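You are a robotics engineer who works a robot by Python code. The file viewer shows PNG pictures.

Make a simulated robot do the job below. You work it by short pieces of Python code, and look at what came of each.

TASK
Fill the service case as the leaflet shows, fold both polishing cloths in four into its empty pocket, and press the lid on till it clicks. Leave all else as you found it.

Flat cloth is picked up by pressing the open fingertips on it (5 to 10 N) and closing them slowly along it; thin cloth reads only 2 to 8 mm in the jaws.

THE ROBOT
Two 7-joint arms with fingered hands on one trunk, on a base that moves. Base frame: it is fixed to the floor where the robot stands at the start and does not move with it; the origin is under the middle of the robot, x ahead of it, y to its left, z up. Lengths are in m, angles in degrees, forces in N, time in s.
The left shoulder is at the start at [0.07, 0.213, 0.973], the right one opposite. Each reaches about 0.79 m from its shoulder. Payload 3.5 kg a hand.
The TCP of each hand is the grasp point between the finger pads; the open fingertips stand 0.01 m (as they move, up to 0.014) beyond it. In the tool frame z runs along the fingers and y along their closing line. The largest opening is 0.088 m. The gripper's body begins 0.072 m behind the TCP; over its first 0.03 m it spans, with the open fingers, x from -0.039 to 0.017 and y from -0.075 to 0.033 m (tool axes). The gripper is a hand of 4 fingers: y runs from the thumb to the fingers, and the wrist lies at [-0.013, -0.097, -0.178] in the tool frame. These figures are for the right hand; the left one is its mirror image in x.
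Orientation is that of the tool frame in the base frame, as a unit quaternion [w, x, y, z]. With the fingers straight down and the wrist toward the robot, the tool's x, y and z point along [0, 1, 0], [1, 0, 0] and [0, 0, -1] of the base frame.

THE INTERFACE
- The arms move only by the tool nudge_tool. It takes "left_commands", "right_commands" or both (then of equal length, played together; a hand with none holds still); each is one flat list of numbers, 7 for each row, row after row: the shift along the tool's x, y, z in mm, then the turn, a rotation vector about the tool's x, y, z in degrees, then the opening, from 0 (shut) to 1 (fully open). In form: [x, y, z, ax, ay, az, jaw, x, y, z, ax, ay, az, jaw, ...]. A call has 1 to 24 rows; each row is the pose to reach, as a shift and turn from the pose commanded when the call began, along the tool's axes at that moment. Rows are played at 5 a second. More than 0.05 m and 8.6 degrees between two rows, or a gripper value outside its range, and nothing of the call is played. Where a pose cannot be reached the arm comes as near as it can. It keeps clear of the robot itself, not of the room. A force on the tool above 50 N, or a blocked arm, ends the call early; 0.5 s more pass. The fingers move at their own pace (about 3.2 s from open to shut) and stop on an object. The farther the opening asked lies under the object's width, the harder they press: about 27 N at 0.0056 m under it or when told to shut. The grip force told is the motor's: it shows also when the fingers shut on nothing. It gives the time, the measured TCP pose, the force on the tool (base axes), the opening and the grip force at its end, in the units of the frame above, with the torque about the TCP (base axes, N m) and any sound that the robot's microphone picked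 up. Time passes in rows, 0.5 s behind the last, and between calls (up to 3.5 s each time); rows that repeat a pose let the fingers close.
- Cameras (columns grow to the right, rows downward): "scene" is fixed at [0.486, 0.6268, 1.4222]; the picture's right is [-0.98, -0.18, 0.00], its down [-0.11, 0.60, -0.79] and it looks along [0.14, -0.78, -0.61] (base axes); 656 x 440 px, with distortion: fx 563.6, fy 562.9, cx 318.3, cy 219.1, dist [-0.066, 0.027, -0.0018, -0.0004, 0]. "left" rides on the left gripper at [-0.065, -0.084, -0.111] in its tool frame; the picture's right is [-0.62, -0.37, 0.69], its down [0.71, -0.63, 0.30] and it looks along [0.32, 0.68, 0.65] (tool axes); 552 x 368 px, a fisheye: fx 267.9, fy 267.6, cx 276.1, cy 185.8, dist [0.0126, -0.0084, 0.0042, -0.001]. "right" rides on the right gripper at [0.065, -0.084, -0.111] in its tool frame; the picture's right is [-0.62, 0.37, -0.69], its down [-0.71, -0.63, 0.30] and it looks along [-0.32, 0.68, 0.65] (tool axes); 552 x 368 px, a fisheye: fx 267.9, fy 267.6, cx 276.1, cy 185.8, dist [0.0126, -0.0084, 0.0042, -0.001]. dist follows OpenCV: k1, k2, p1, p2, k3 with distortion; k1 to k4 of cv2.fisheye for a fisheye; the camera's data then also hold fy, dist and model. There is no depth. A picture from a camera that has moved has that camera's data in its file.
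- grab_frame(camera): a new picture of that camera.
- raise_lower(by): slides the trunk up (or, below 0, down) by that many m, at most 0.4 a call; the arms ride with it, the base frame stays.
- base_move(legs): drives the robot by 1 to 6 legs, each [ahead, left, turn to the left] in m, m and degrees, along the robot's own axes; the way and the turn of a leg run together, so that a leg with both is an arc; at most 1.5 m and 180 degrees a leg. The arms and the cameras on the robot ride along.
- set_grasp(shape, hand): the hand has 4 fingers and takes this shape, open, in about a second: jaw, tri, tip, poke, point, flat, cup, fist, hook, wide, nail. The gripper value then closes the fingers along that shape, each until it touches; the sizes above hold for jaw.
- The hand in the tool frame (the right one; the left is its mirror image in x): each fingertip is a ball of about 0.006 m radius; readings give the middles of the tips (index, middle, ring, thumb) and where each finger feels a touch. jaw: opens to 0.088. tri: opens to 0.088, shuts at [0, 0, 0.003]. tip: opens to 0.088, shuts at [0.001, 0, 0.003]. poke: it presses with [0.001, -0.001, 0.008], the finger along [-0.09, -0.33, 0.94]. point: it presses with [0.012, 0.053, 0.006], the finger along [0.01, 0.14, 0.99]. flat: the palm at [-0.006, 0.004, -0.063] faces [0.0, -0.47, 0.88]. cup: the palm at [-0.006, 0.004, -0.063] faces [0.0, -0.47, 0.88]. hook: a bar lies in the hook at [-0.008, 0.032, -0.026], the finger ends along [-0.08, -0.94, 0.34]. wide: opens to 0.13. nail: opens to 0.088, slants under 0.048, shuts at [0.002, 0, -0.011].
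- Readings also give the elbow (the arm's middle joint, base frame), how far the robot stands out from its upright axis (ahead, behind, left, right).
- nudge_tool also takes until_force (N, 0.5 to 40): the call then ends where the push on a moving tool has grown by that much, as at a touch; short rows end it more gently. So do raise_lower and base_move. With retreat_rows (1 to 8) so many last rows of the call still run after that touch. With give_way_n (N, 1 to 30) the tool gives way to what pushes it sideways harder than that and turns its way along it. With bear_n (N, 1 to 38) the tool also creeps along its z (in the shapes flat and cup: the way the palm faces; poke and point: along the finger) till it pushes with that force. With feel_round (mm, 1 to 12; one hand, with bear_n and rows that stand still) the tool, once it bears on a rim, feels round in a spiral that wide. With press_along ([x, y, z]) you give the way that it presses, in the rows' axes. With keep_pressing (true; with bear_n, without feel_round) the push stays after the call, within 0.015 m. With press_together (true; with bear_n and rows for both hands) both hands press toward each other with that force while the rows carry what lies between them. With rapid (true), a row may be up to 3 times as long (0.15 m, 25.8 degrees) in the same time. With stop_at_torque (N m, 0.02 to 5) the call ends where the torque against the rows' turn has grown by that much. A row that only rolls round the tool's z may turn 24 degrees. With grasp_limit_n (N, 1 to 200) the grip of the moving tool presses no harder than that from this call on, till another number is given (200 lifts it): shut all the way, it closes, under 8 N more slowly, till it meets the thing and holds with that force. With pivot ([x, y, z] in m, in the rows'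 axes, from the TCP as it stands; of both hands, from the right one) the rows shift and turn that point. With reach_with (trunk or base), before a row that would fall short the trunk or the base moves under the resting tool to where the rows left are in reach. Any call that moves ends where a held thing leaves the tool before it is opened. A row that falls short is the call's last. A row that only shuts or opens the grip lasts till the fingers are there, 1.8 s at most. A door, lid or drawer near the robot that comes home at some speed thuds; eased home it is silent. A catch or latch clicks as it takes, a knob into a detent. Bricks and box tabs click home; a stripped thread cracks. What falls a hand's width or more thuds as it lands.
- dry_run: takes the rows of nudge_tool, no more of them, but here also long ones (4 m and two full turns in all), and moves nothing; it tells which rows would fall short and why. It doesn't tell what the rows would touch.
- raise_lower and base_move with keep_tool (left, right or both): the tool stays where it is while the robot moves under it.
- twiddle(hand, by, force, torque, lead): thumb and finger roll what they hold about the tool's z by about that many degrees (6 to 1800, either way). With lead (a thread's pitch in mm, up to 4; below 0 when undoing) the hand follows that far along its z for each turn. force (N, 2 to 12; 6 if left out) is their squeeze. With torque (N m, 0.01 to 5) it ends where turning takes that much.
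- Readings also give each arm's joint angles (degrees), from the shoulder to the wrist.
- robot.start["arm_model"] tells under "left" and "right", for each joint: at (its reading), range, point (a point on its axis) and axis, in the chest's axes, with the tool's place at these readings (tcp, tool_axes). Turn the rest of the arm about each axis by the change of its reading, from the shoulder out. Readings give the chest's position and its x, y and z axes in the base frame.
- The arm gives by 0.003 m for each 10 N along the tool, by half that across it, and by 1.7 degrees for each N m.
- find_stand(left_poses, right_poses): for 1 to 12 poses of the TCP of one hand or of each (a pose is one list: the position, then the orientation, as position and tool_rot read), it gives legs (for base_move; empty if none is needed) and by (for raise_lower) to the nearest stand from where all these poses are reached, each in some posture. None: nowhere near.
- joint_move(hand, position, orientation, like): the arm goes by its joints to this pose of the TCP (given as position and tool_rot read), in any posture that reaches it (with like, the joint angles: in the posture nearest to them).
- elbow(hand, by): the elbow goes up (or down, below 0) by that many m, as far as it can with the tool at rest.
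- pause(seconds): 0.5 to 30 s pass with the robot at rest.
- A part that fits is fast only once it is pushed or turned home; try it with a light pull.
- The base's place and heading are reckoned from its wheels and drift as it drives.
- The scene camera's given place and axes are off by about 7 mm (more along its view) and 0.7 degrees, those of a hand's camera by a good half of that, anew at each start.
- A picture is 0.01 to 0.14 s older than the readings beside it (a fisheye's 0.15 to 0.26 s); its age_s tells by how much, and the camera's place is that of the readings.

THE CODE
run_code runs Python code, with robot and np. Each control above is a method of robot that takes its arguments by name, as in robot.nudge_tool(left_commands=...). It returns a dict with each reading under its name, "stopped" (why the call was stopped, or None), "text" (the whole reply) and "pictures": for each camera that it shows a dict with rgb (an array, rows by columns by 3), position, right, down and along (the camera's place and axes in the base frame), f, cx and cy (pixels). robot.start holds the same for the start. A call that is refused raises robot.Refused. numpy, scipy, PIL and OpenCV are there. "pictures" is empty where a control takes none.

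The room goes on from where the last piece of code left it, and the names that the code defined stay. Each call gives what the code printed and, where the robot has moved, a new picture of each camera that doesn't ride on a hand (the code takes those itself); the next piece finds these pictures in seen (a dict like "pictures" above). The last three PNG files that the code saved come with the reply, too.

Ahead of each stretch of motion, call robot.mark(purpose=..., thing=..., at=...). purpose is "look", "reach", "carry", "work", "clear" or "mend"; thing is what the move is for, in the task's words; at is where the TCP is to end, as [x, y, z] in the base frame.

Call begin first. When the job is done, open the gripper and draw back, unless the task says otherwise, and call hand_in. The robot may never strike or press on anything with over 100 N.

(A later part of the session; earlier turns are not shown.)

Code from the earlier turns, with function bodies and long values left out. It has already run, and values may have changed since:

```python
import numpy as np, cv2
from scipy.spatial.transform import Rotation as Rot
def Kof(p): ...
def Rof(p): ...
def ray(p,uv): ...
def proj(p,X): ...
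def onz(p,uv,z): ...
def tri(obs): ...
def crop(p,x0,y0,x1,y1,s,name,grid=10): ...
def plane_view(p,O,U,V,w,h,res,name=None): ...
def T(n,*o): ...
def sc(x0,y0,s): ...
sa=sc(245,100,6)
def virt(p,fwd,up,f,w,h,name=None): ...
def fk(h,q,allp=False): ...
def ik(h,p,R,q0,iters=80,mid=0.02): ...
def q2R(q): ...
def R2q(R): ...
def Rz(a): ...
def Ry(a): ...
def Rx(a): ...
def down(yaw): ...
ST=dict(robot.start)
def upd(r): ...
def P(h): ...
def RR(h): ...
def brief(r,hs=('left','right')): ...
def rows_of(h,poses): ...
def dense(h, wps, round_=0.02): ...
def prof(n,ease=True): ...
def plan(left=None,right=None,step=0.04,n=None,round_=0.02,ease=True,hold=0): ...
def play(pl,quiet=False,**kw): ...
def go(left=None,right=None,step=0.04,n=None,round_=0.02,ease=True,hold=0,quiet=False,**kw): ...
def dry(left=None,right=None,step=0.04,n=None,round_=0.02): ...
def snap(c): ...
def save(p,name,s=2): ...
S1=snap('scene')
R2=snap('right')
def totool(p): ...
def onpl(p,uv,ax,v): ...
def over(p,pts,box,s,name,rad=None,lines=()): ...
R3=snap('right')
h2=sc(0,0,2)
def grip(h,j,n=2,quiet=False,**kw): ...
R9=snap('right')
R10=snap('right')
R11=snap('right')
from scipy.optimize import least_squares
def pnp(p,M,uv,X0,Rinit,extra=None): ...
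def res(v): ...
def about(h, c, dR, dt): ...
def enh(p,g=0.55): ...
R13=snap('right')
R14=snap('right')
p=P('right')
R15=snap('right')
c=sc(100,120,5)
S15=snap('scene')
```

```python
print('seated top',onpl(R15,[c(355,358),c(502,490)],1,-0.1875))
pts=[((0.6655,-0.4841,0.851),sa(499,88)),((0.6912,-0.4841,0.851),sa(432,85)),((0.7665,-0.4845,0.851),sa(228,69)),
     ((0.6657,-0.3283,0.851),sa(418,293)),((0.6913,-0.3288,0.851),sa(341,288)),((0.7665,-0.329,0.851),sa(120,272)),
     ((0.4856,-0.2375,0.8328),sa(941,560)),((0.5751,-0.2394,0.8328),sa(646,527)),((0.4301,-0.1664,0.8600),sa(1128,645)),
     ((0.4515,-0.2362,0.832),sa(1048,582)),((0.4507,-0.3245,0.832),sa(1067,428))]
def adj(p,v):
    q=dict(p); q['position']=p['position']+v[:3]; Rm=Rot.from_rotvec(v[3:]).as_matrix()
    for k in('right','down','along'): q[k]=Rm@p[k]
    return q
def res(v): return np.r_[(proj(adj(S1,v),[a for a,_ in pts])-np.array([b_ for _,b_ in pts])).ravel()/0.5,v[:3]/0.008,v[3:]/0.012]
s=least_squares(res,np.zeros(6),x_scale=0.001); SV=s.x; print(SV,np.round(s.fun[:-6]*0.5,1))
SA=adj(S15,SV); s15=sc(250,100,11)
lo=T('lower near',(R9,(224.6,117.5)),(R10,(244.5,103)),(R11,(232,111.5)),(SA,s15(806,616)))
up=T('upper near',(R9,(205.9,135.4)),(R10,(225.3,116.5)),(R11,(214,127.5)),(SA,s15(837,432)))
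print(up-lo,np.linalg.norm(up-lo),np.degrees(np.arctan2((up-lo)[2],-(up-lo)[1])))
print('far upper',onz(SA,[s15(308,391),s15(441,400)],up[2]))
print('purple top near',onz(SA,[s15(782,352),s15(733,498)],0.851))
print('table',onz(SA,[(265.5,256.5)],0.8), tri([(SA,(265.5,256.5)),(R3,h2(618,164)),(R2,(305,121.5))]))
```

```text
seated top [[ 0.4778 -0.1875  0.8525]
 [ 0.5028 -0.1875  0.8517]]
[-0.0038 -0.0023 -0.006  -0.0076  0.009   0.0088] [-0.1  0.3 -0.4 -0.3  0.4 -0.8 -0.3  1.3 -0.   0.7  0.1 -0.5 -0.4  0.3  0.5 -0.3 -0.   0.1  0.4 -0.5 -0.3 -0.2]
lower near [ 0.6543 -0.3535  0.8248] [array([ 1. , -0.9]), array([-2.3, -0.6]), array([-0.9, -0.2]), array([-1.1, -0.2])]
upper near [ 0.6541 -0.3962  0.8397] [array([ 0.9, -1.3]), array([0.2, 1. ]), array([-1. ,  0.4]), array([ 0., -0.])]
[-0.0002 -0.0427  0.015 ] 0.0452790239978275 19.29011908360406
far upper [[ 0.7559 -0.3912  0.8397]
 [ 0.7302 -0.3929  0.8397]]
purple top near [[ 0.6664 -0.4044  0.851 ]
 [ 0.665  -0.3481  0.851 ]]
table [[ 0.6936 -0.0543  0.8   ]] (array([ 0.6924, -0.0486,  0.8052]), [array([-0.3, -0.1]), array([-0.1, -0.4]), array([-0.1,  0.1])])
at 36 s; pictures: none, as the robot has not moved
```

```python
def Epose(th,psi=0):
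    # fingers under the card, thumb on top; th = steepness of approach (90 = straight down)
    t=np.radians(th); z=np.array([0,np.cos(t),-np.sin(t)]); y=np.array([0,-np.sin(t),-np.cos(t)]); x=np.cross(y,z)
    return Rot.from_rotvec(y*np.radians(psi)).as_matrix()@np.array([x,y,z]).T
print(Epose(90)-down(-90), Epose(32,8)[:,2])
C=np.array(ST['chest position'])
q=np.array(ST['right_joint angles'])
seq=[((0.65,-0.3,0.9),down(45)),((0.768,-0.374,0.89),Ry(0)@down(0)),((0.768,-0.374,0.833),Ry(15)@down(0)),((0.74,-0.374,0.833),Ry(15)@down(0)),((0.70,-0.42,0.90),Rx(30)@down(-45)),((0.642,-0.41,0.85),Epose(33,6)),((0.642,-0.39,0.836),Epose(33,6)),((0.642,-0.37,0.855),Epose(60,3)),((0.642,-0.352,0.865),Epose(90)),((0.68,-0.352,0.865),Epose(90)),((0.68,-0.352,0.92),Epose(90)),((0.64,-0.3,0.925),down(-45)),((0.6,-0.27,0.925),down(0)),((0.56,-0.24,0.925),down(45)),((0.53,-0.21,0.925),down(88))]
for p,R in seq:
    q,e,a=ik('right',np.array(p)-C,R,q); Pj=fk('right',q,True)[2]+C; print(p,np.round(q),round(e,4),round(a,1),Pj[3],Pj[5])
dry(left=[((0.74,0.0,1.11),)],right=[(p,R) for p,R in seq[:11]],n=24)
```

```text
[[ 0. -0.  0.]
 [-0.  0.  0.]
 [ 0. -0.  0.]] [ 0.1392  0.8398 -0.5248]
(0.65, -0.3, 0.9) [152.   7. -11. 119. -30. -10. -47.] 0.0 0.0 [ 0.408  -0.3779  1.3006] [ 0.5904 -0.3775  1.0778]
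(0.768, -0.374, 0.89) [141.  16.   7.  99.  11.  -5. -15.] 0.0 0.0 [ 0.4487 -0.4127  1.2588] [ 0.6711 -0.3866  1.0678]
(0.768, -0.374, 0.833) [127.  19.  18.  83.  24. -21. -22.] 0.0 0.0 [ 0.4898 -0.4227  1.2028] [ 0.7204 -0.3866  1.0298]
(0.74, -0.374, 0.833) [128.  27.  28.  91.  35. -14. -28.] 0.0 0.0 [ 0.4754 -0.459   1.1999] [ 0.6924 -0.3866  1.0298]
(0.7, -0.42, 0.9) [137.  54.  43. 104.  58.  -7.   8.] 0.0 0.0 [ 0.3938 -0.5624  1.1783] [ 0.6225 -0.4573  1.0838]
(0.642, -0.41, 0.85) [132.  61.  39. 102.  56. -29.  46.] 0.0 0.0 [ 0.3817 -0.5843  1.1456] [ 0.6108 -0.5044  1.0269]
(0.642, -0.39, 0.836) [129.  60.  40. 104.  53. -26.  50.] 0.0 0.0 [ 0.3907 -0.5808  1.1414] [ 0.6108 -0.4844  1.0129]
(0.642, -0.37, 0.855) [139.  30.  29. 110.  54. -24.  67.] 0.0 0.0 [ 0.4396 -0.47    1.2369] [ 0.62   -0.3745  1.0567]
(0.642, -0.352, 0.865) [136.  -4.  25. 104.  62. -32.  77.] 0.0 0.0 [ 0.47   -0.3046  1.2488] [ 0.6293 -0.2551  1.0428]
(0.68, -0.352, 0.865) [132.  -7.  21.  93.  62. -36.  71.] 0.0 0.0 [ 0.4829 -0.2912  1.2301] [ 0.6673 -0.2551  1.0428]
(0.68, -0.352, 0.92) [139.  -8.  20.  92.  63. -42.  65.] 0.0 0.0 [ 0.4586 -0.2846  1.2571] [ 0.6673 -0.2551  1.0978]
(0.64, -0.3, 0.925) [148.   8.  41. 120.  64. -11.  47.] 0.0 0.0 [ 0.4229 -0.3574  1.293 ] [ 0.5625 -0.2404  1.1028]
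(0.6, -0.27, 0.925) [144.  34.  56. 137.  63.   7.   8.] 0.0 0.0 [ 0.4136 -0.4793  1.2543] [ 0.5031 -0.2827  1.1028]
(0.56, -0.24, 0.925) [129.  55.  73. 139.  55.  -1. -46.] 0.0 0.0 [ 0.4021 -0.5612  1.1703] [ 0.5004 -0.3175  1.1028]
(0.53, -0.21, 0.925) [123.  53.  75. 130.  46. -25. -86.] 0.0 0.0 [ 0.4212 -0.5535  1.1574] [ 0.5392 -0.3073  1.1028]
every row is in reach
left fingertips at the last pose, as now bent (base frame): [[0.788, -0.004, 1.108], [0.789, 0.01, 1.108], [0.789, 0.024, 1.111], [0.689, 0.001, 1.11]]
right fingertips at the last pose, as now bent (base frame): [[0.682, -0.363, 0.916], [0.674, -0.349, 0.96], [0.66, -0.346, 0.966], [0.681, -0.341, 0.918]]
at 36 s; pictures: scene
```

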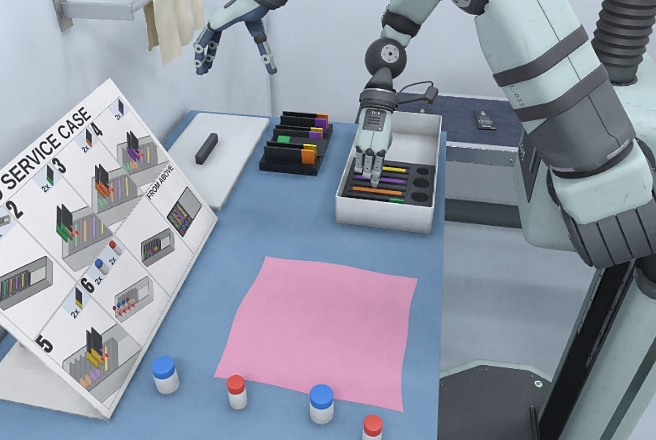

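```python
robot.mark(purpose='mend',thing='fallen green card',at=[0.749,-0.372,0.833])
Rp=Ry(10)@down(0)
r=go(left=[((0.74,0.0,1.11),)],right=[((0.60,-0.24,0.905),down(60)),((0.779,-0.372,0.895),Rp),((0.779,-0.372,0.868),)],step=0.045)
R16=snap('right'); crop(enh(R16),80,80,380,368,4,'b.png'); S16=snap('scene'); crop(enh(S16),240,90,340,180,11,'c.png')
```

```text
t 40.3 stopped: None
left [0.7388 0.0005 1.1101] ypr [0.2 0.3 0.3] F [0.0, -0.1, 0.0] T [0.01, -0.01, 0.0] w 0.0877 g 0.2 q [153.3, 12.6, 45.3, 81.9, 55.2, -30.5, -21.7]
right [ 0.7801 -0.3717  0.868 ] ypr [0.2 9.8 0.1] F [-0.4, -0.1, 0.5] T [0.0, -0.03, 0.01] w 0.0081 g 0.0 q [133.3, -2.8, -15.8, 86.8, -17.0, -18.9, 3.8]
   left joints allow a turn about the tool's z of : [90.0, -40.0]
   right joints allow a turn about the tool's z of : [110.0, -70.0]
at 40 s; pictures: scene, b.png, c.png
```

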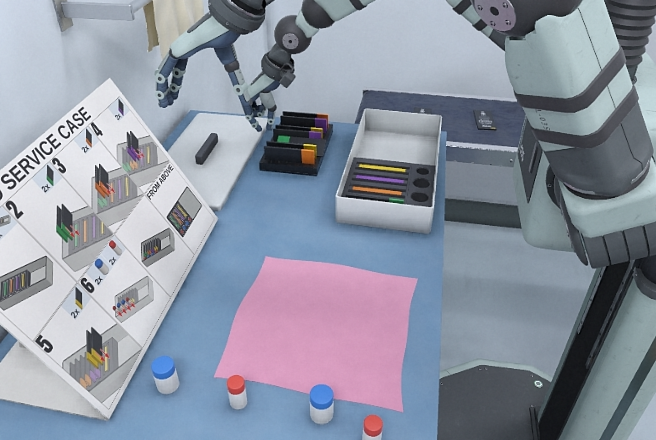

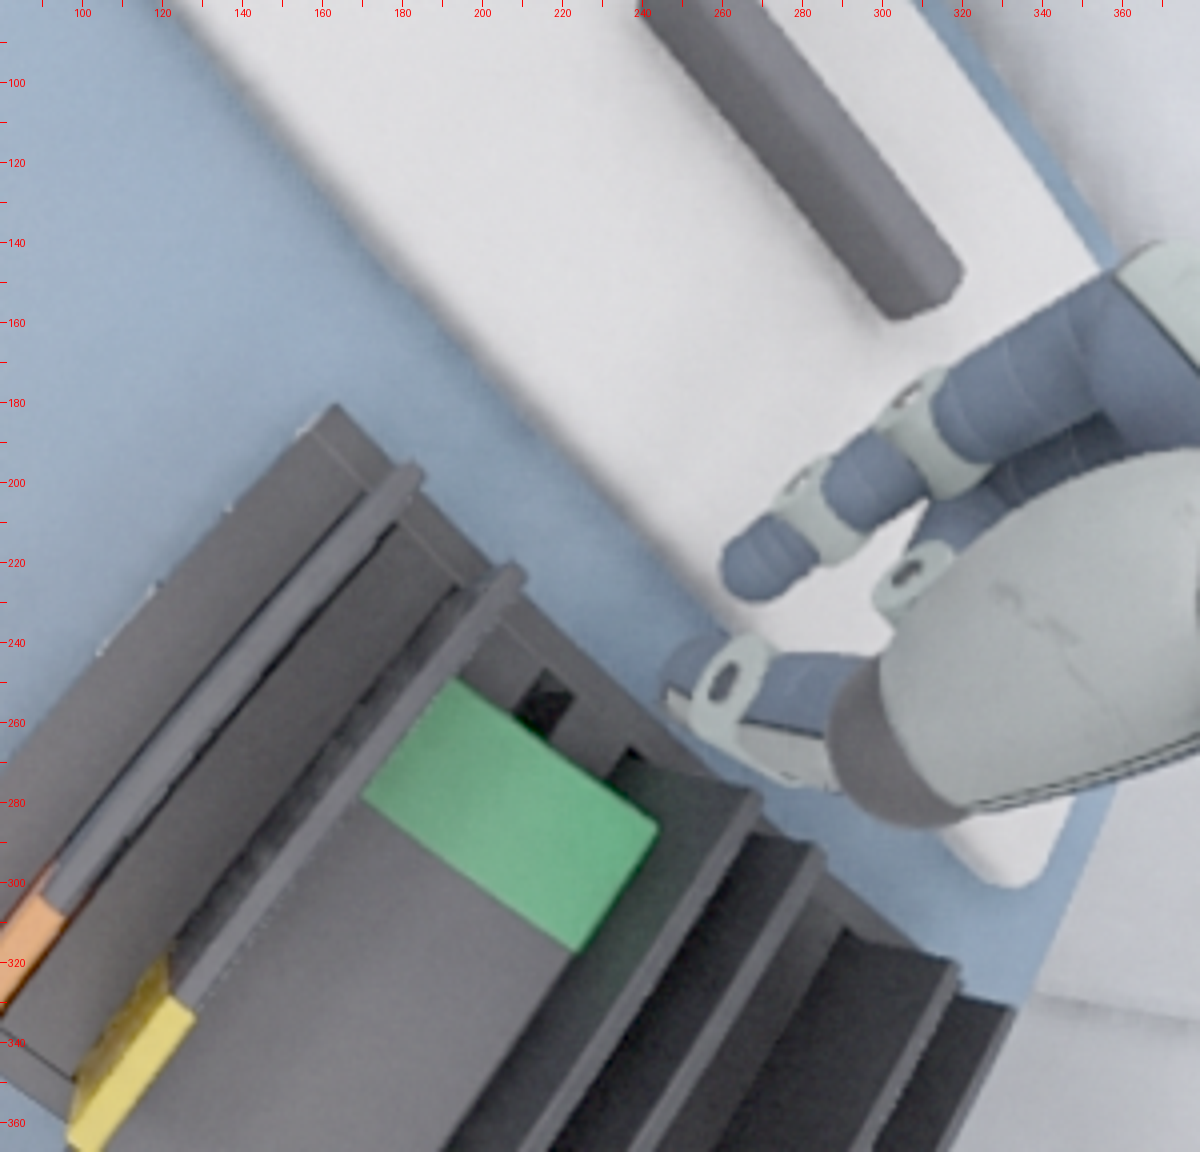

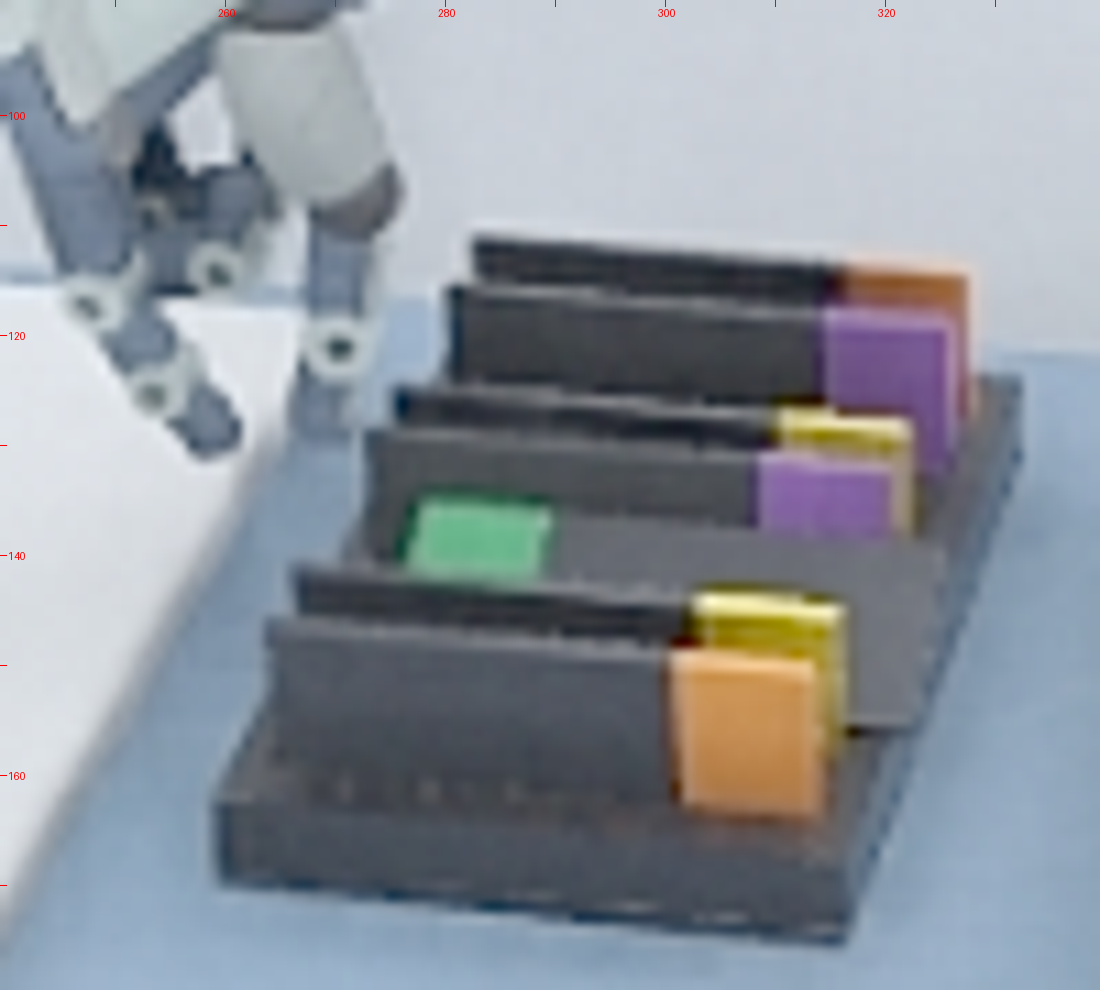

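```python
e16=sc(80,80,4)
print(onz(R16,[e16(415,470),e16(519,570),e16(756,795),e16(819,850),e16(957,966),e16(1012,1008)],0.851))
print(onz(R16,[e16(658,828),e16(579,953)],0.84),onz(R16,[e16(457,679)],0.825))
T('far upper',(R16,e16(658,828)),(SA,s15(308,391)))
T('rack corner',(R16,e16(336,403)),(SA,sa(86,372)))
print('slot',onz(R16,[e16(546,670),e16(575,695)],0.82))
r=go(right=[((0.779,-0.3725,0.834),)],n=5,until_force=3)
if not r['stopped']:
    r=go(right=[((0.748,-0.3725,0.834),)],n=7,until_force=3)
R17=snap('right'); crop(enh(R17),80,80,380,368,4,'b.png'); S17=snap('scene'); crop(enh(S17),250,100,350,180,11,'c.png')
```

```text
[[ 0.7669 -0.3255  0.851 ]
 [ 0.7674 -0.3461  0.851 ]
 [ 0.7671 -0.4     0.851 ]
 [ 0.7671 -0.4167  0.851 ]
 [ 0.767  -0.4603  0.851 ]
 [ 0.7673 -0.4811  0.851 ]]
[[ 0.7552 -0.3944  0.84  ]
 [ 0.7307 -0.3951  0.84  ]] [[ 0.7556 -0.3567  0.825 ]]
far upper [ 0.7566 -0.3961  0.8369] [array([ 0.4, -0.8]), array([0.3, 0. ])]
rack corner [ 0.7759 -0.3122  0.8197] [array([-0.3,  0.4]), array([-0.1, -0.1])]
slot [[ 0.7688 -0.3699  0.82  ]
 [ 0.7691 -0.377   0.82  ]]
t 42.1 stopped: None
right [ 0.7781 -0.3721  0.8345] ypr [0.2 9.9 0.1] F [-0.6, -0.3, 0.4] T [0.03, -0.05, 0.01] w 0.0081 g 0.2 q [129.4, -2.5, -15.3, 87.3, -16.3, -14.7, 3.3]
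   right joints allow a turn about the tool's z of : [110.0, -70.0]
t 44.1 stopped: None
right [ 0.749  -0.3723  0.8339] ypr [0.2 9.8 0.1] F [0.7, 0.6, 0.9] T [0.0, -0.02, -0.02] w 0.0085 g 0.0 q [133.2, -3.4, -15.9, 96.0, -16.6, -10.1, 1.7]
   right_touch : [None, None, None, [0.0002, -0.0149, 0.0075]]
   right joints allow a turn about the tool's z of : [130.0, -80.0]
at 44 s; pictures: scene, b.png, c.png
```

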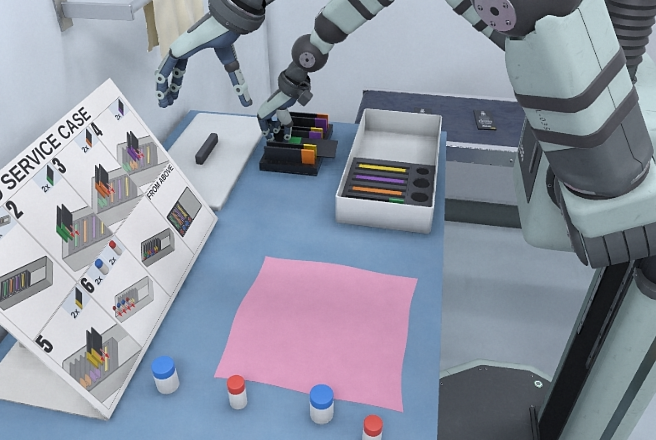

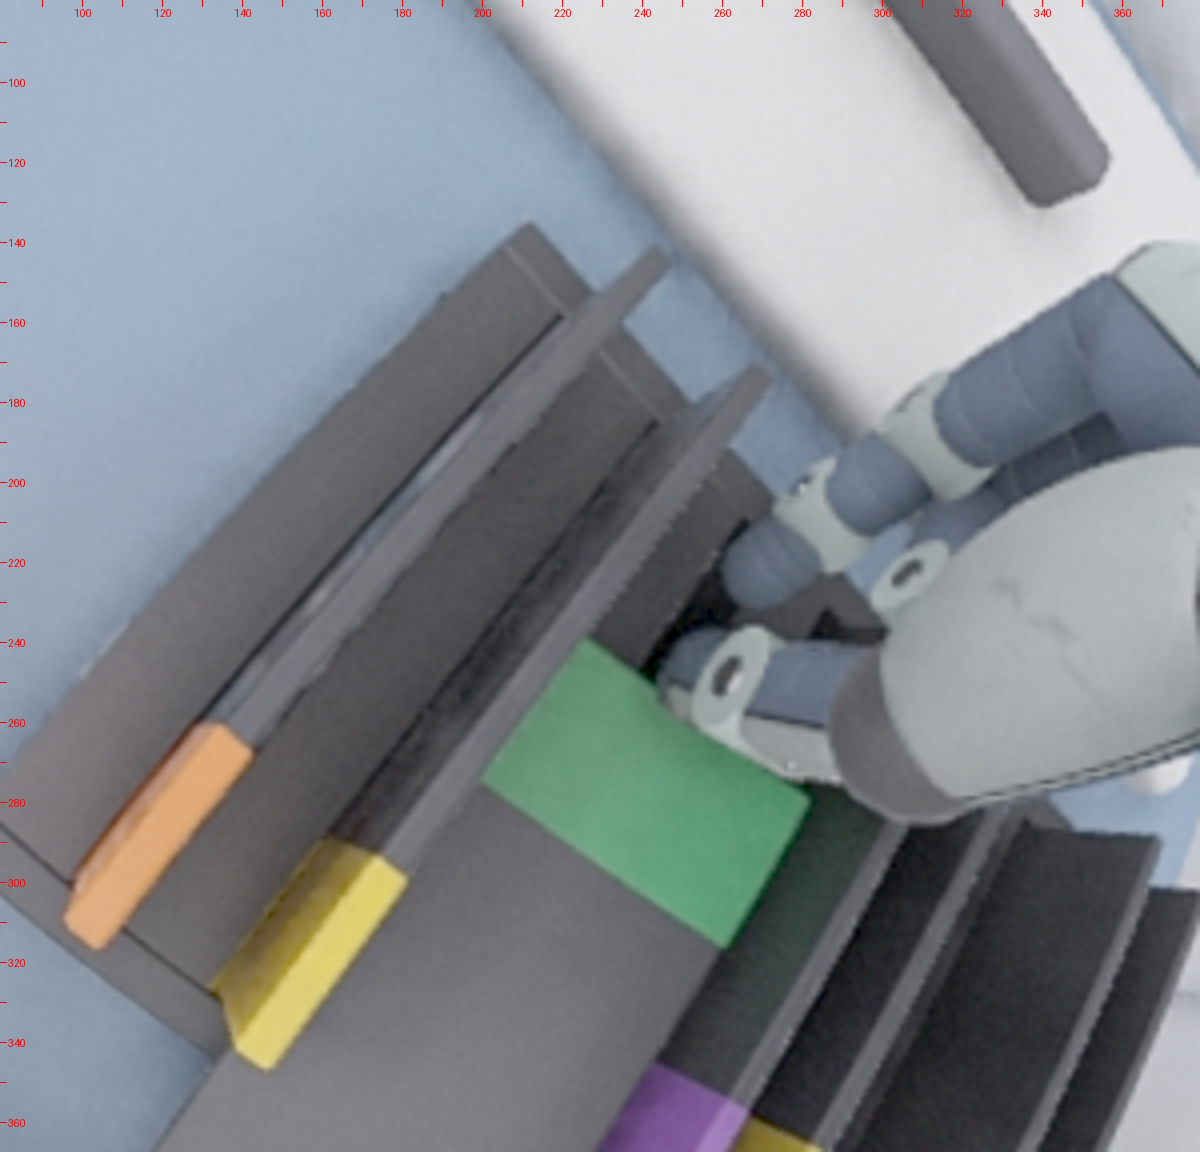

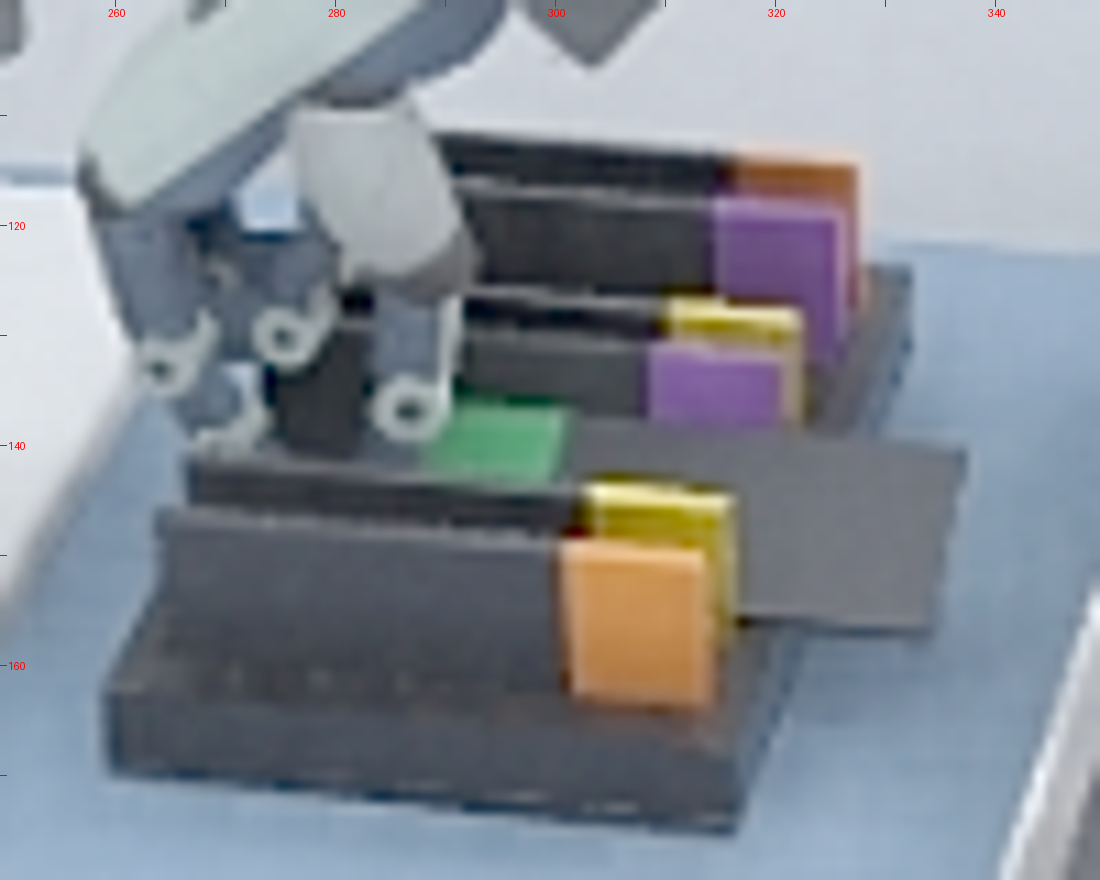

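```python
robot.mark(purpose='mend',thing='fallen green card',at=[0.643,-0.388,0.834])
RE=Epose(32,4)
r=go(right=[((0.752,-0.3725,0.84),),((0.752,-0.376,0.895),),((0.642,-0.42,0.895),RE,0.018/0.088),((0.642,-0.418,0.853),)],step=0.04,round_=0.015)
print(ST['right_fingertips'])
R18=snap('right'); crop(enh(R18),100,80,400,368,4,'b.png'); S18=snap('scene'); crop(enh(S18),280,90,380,180,11,'c.png')
```

```text
t 48.9 stopped: None
right [ 0.6412 -0.4186  0.8533] ypr [-90.3  -3.9  58.2] F [1.7, -2.6, -0.6] T [0.36, 0.15, 0.18] w 0.0155 g 0.1 q [145.5, 29.4, -13.1, 103.9, -6.1, -41.1, 69.6]
   right joints allow a turn about the tool's z of : [180.0, -150.0]
[[-0.0004, 0.015, 0.004], [-0.0068, -0.0025, -0.0405], [-0.0211, -0.0062, -0.0458], [-0.0004, -0.0164, 0.0032]]
at 49 s; pictures: scene, b.png, c.png
```

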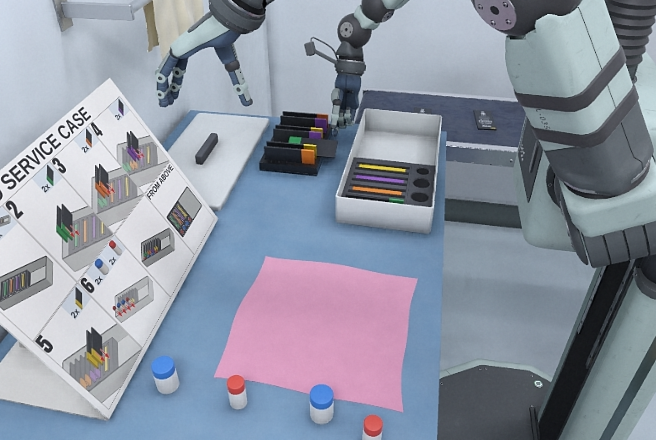

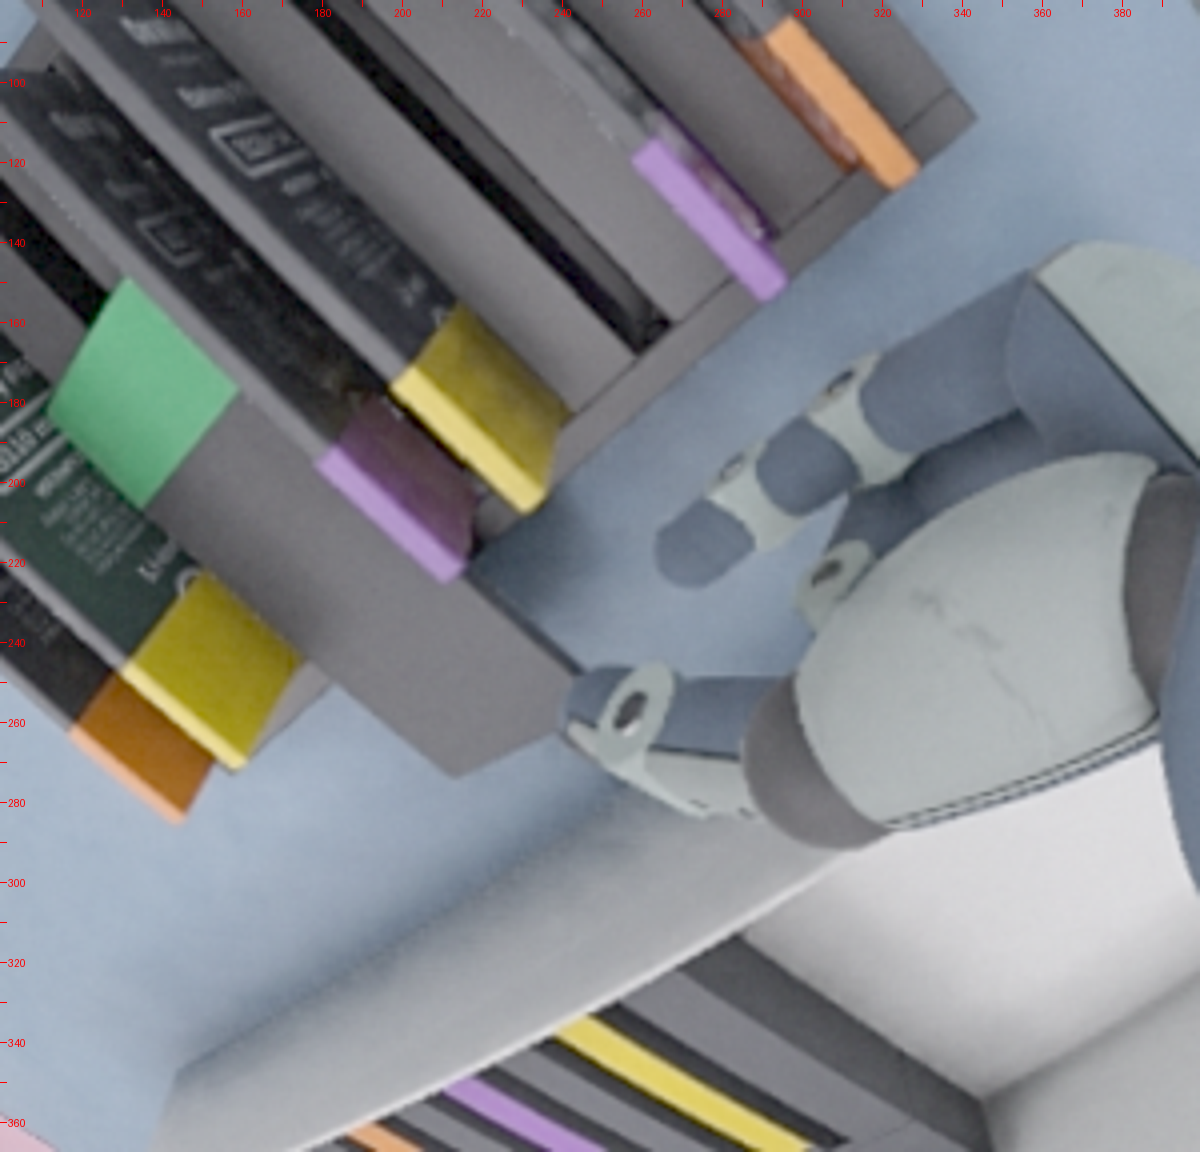

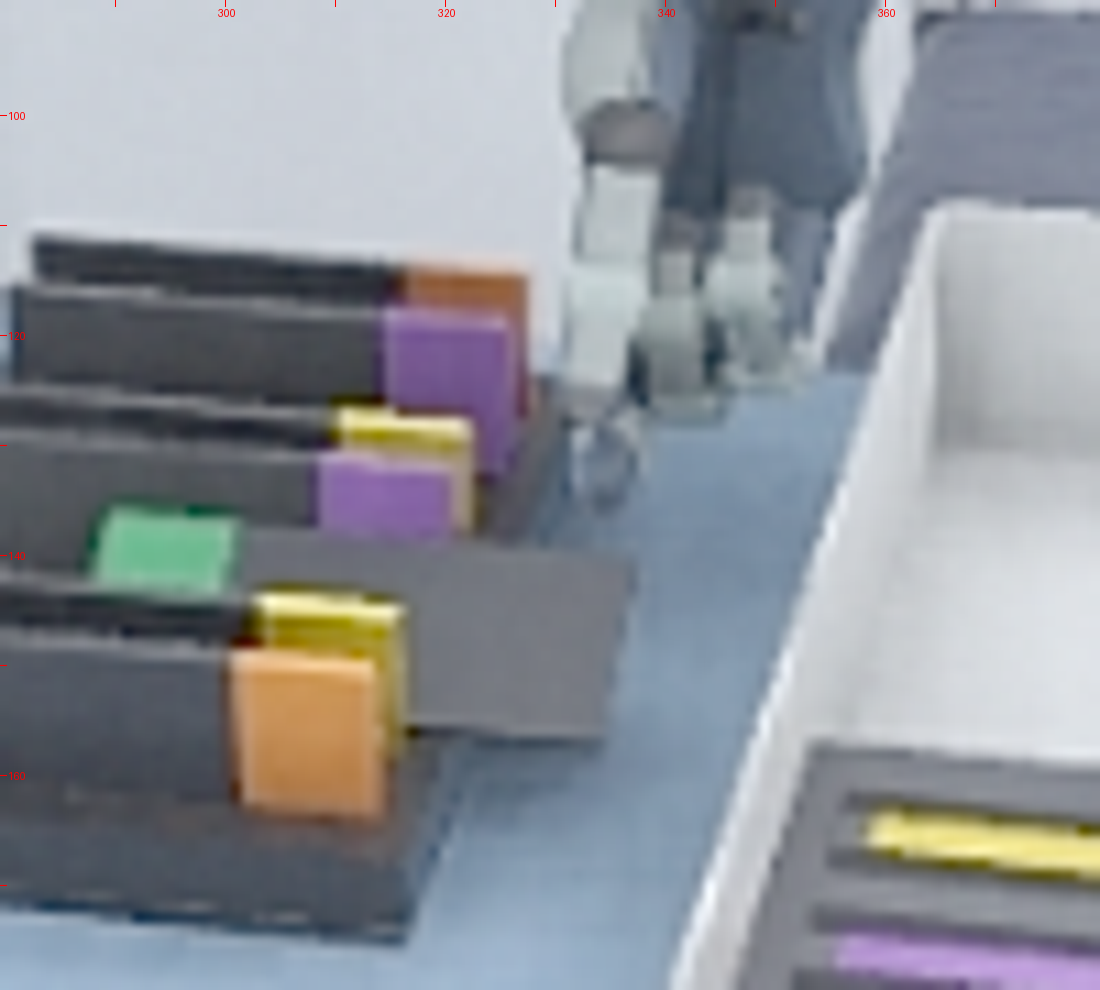

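```python
e18=sc(100,80,4); s18=sc(280,90,11); SA18=adj(S18,SV)
print('tops',onz(R18,[e18(908,182),e18(778,293),e18(535,505),e18(457,574),e18(238,764)],0.851))
print('tops',onz(R18,[e18(908,182),e18(778,293),e18(535,505),e18(457,574),e18(238,764)],0.849))
T('lower near',(R18,e18(457,778)),(SA18,s18(600,735)))
for z in (0.835,0.838): print(onz(R18,[e18(470,582),e18(575,680)],z), onz(SA18,[s18(636,563),s18(480,545)],z))
T('rack corner',(R18,e18(978,117)),(SA,sa(527,145)))
over(SA18,R18['tcp']+R18['tips'][[0,3]]@R18['R'].T,(310,100,370,160),14,'c.png',0.006)
```

```text
tops [[ 0.6655 -0.4835  0.851 ]
 [ 0.6656 -0.4616  0.851 ]
 [ 0.6656 -0.4175  0.851 ]
 [ 0.6656 -0.4013  0.851 ]
 [ 0.6663 -0.3452  0.851 ]]
tops [[ 0.665  -0.4837  0.849 ]
 [ 0.6651 -0.4614  0.849 ]
 [ 0.6651 -0.4167  0.849 ]
 [ 0.6651 -0.4003  0.849 ]
 [ 0.6658 -0.3433  0.849 ]]
lower near [ 0.629  -0.3536  0.8252] [array([0.2, 0.1]), array([-0.1,  0. ])]
[[ 0.6592 -0.3933  0.835 ]
 [ 0.6345 -0.3925  0.835 ]] [[ 0.6301 -0.4015  0.835 ]
 [ 0.6603 -0.4022  0.835 ]]
[[ 0.66   -0.3949  0.838 ]
 [ 0.6358 -0.3941  0.838 ]] [[ 0.6293 -0.3962  0.838 ]
 [ 0.6594 -0.3969  0.838 ]]
rack corner [ 0.6578 -0.5014  0.8202] [array([1. , 0.6]), array([-0.3,  0.1])]
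at 49 s; pictures: c.png
```

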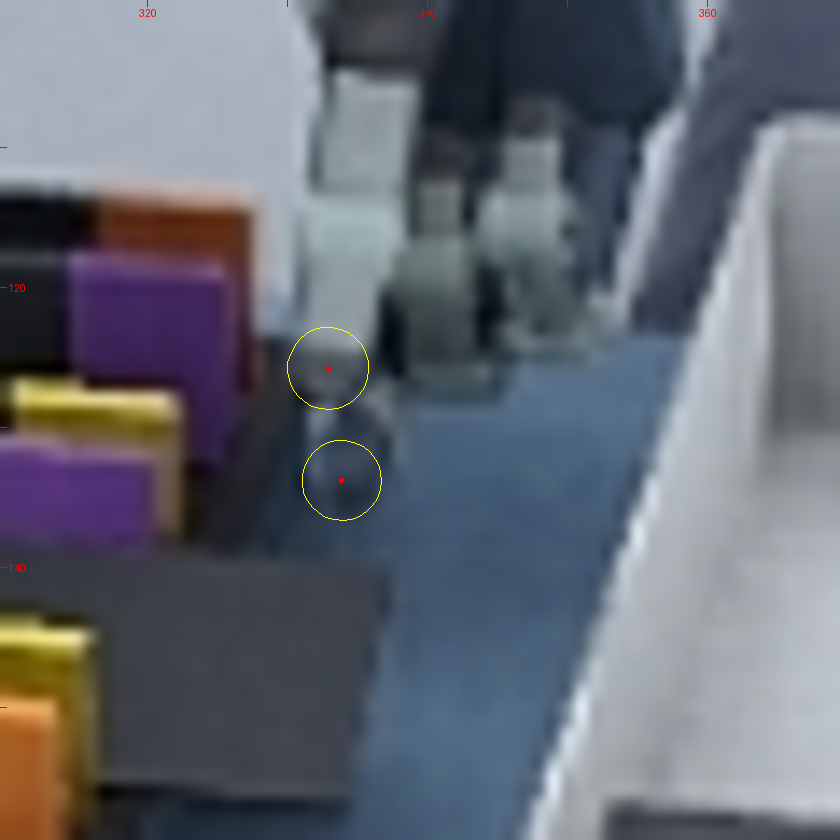

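```python
r=go(right=[((0.6425,-0.410,0.8425),),((0.6425,-0.3872,0.8346),)],n=7,round_=0.005,until_force=3)
if not r['stopped']:
    r=grip('right',0,n=3,grasp_limit_n=7)
R19=snap('right'); crop(enh(R19),100,80,400,368,4,'b.png'); S19=snap('scene'); crop(enh(S19),280,90,380,180,11,'c.png')
```

```text
t 51.0 stopped: None
right [ 0.6424 -0.3869  0.8341] ypr [-90.3  -3.9  58. ] F [1.7, -2.7, -0.7] T [0.38, 0.15, 0.18] w 0.0155 g 0.0 q [142.3, 27.9, -8.9, 106.6, -5.8, -35.6, 72.3]
   right joints allow a turn about the tool's z of : [180.0, -160.0]
t 52.5 stopped: None
right [ 0.6421 -0.3865  0.8342] ypr [-90.4  -3.9  58.2] F [1.1, -1.4, -0.2] T [0.4, 0.13, 0.17] w 0.0 g 6.6 q [142.3, 28.0, -8.9, 106.6, -5.8, -35.7, 72.3]
   left_mean force : [0.17, -0.02, 0.02]
   right_mean force : [1.6, -2.1, -0.33]
   right_touch : [[0.002, 0.0017, 0.0021], None, None, [-0.0011, -0.0031, 0.0036]]
   right joints allow a turn about the tool's z of : [180.0, -160.0]
[[[0.002, 0.0051, 0.004], [-0.0069, -0.0029, -0.0446], [-0.0214, -0.0059, -0.0511], [-0.0007, -0.0077, 0.0024]]]
at 53 s; pictures: scene, b.png, c.png
```

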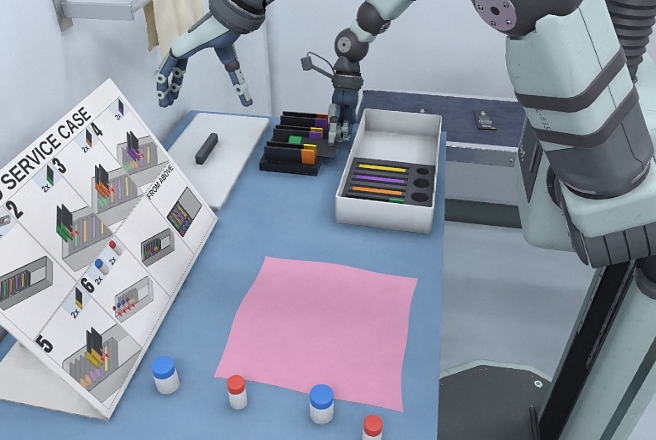

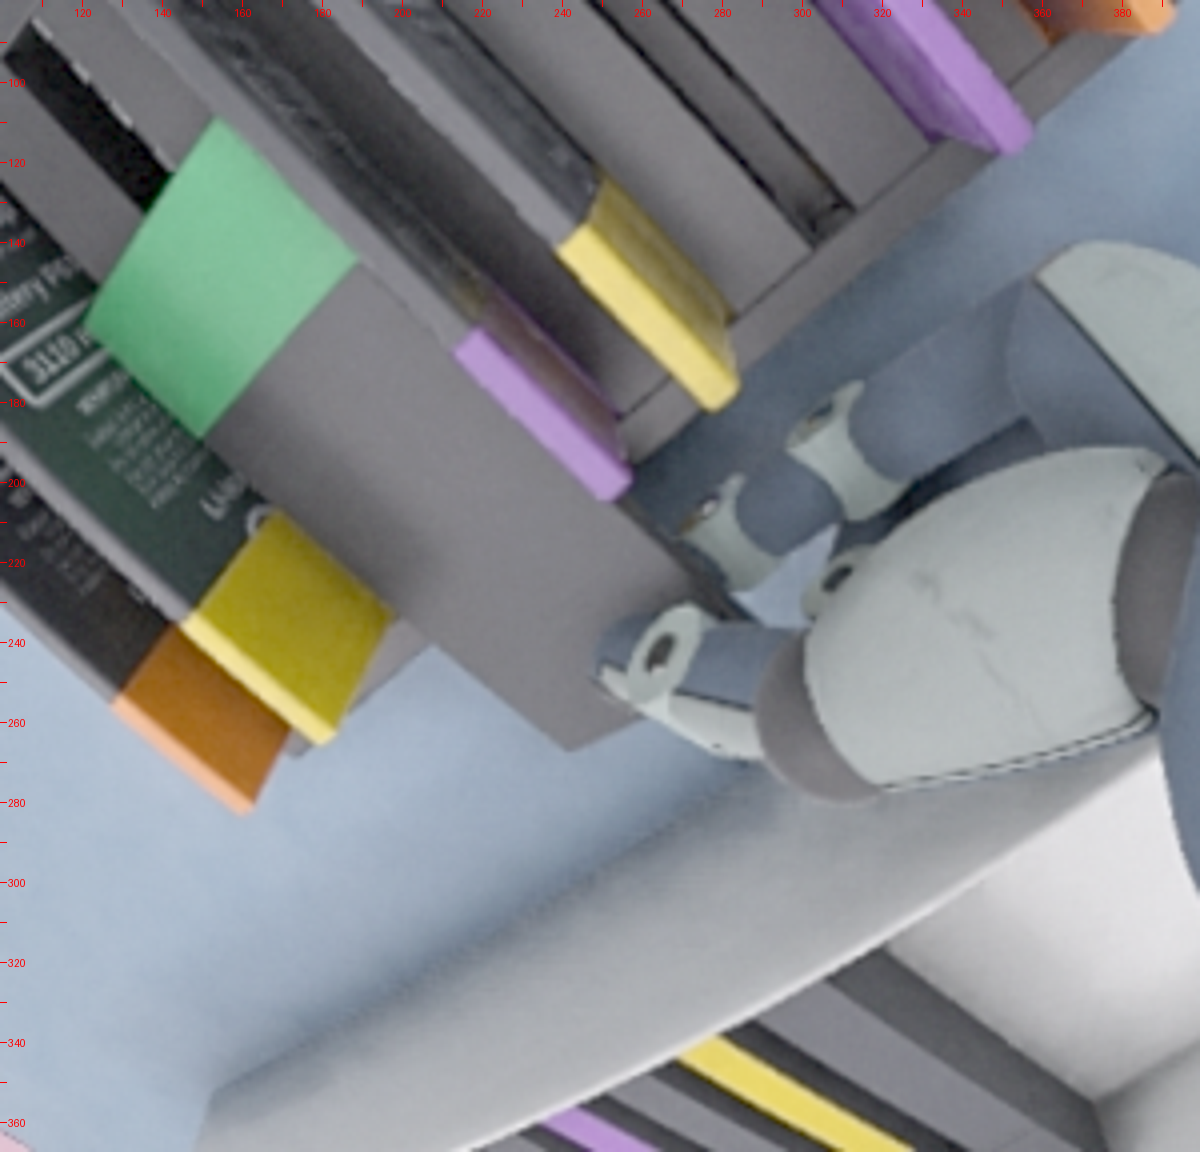

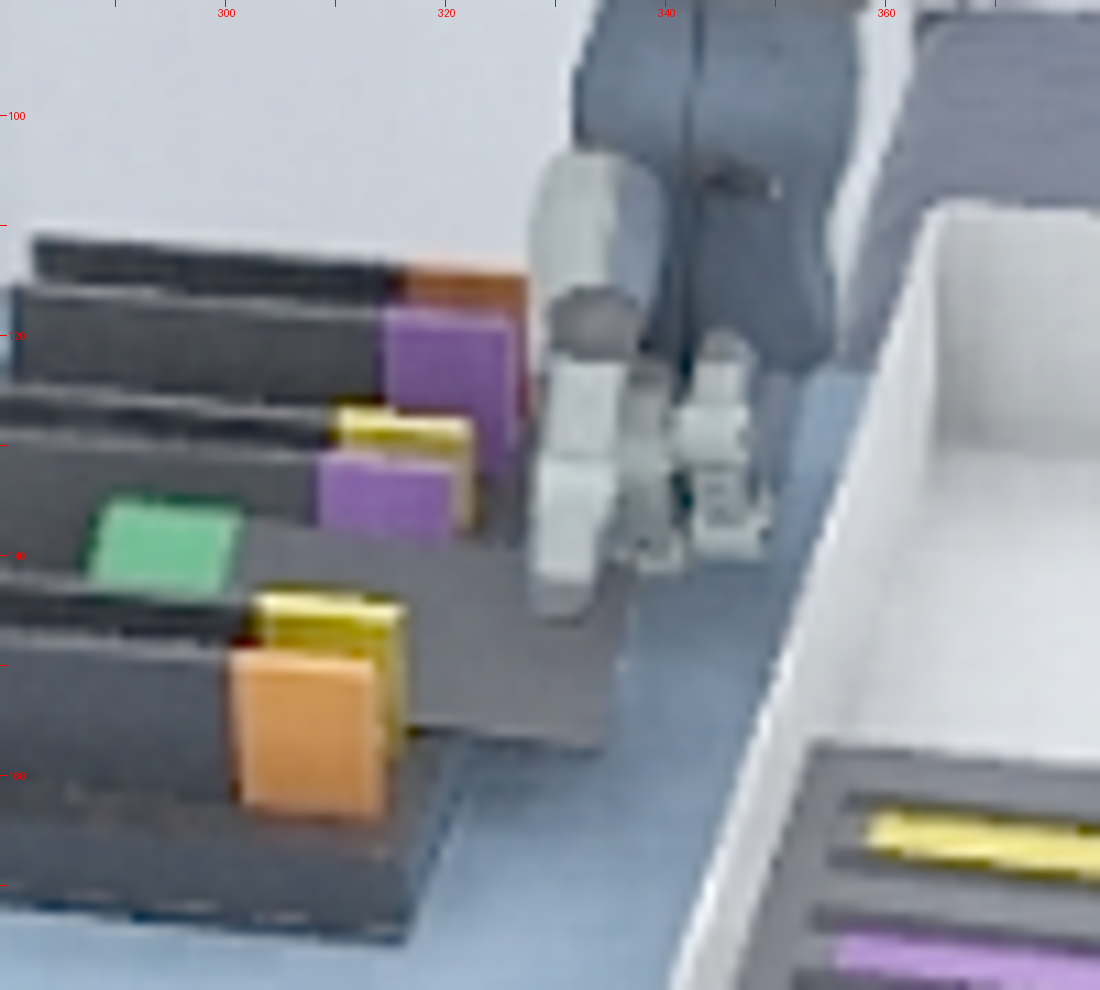

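```python
piv=np.array([0.642,-0.3552,0.8205])
pin0=P('right')+RR('right')@[0.0006,-0.0013,0.003]; print(pin0, np.linalg.norm((pin0-piv)[1:]))
def raise_pose(f):
    R=Epose(32+58*f,4*(1-f)); pin=piv+Rx(-71*f)@(pin0-piv)+[0,-0.0008*f,0.0005*min(1,3*f)]
    return (pin-R@[0.0006,-0.0013,0.003],R,0.0)
r=play({'right':[raise_pose(f) for f in np.linspace(0,0.5,7)[1:]]},until_force=4); print(ST['right_fingertips'])
R20=snap('right'); crop(enh(R20),100,80,400,368,4,'b.png'); S20=snap('scene'); crop(enh(S20),270,90,370,180,11,'c.png')
```

```text
[ 0.6429 -0.3833  0.8337] 0.031073571649788977
t 54.3 stopped: None
right [ 0.6424 -0.3741  0.8499] ypr [-89.8  -2.4  28.9] F [0.7, -1.3, -0.1] T [0.16, 0.09, 0.02] w 0.0 g 6.8 q [146.4, 2.4, -3.4, 113.1, 9.5, -30.0, 82.2]
   right_touch : [[0.0013, 0.0026, 0.0025], None, None, [-0.0008, -0.003, 0.003]]
   right joints allow a turn about the tool's z of : [150.0, -270.0]
[[0.0019, 0.0056, 0.0029], [-0.0061, -0.002, -0.0493], [-0.0226, -0.0044, -0.0552], [0.0, -0.0069, 0.003]]
at 54 s; pictures: scene, b.png, c.png
```

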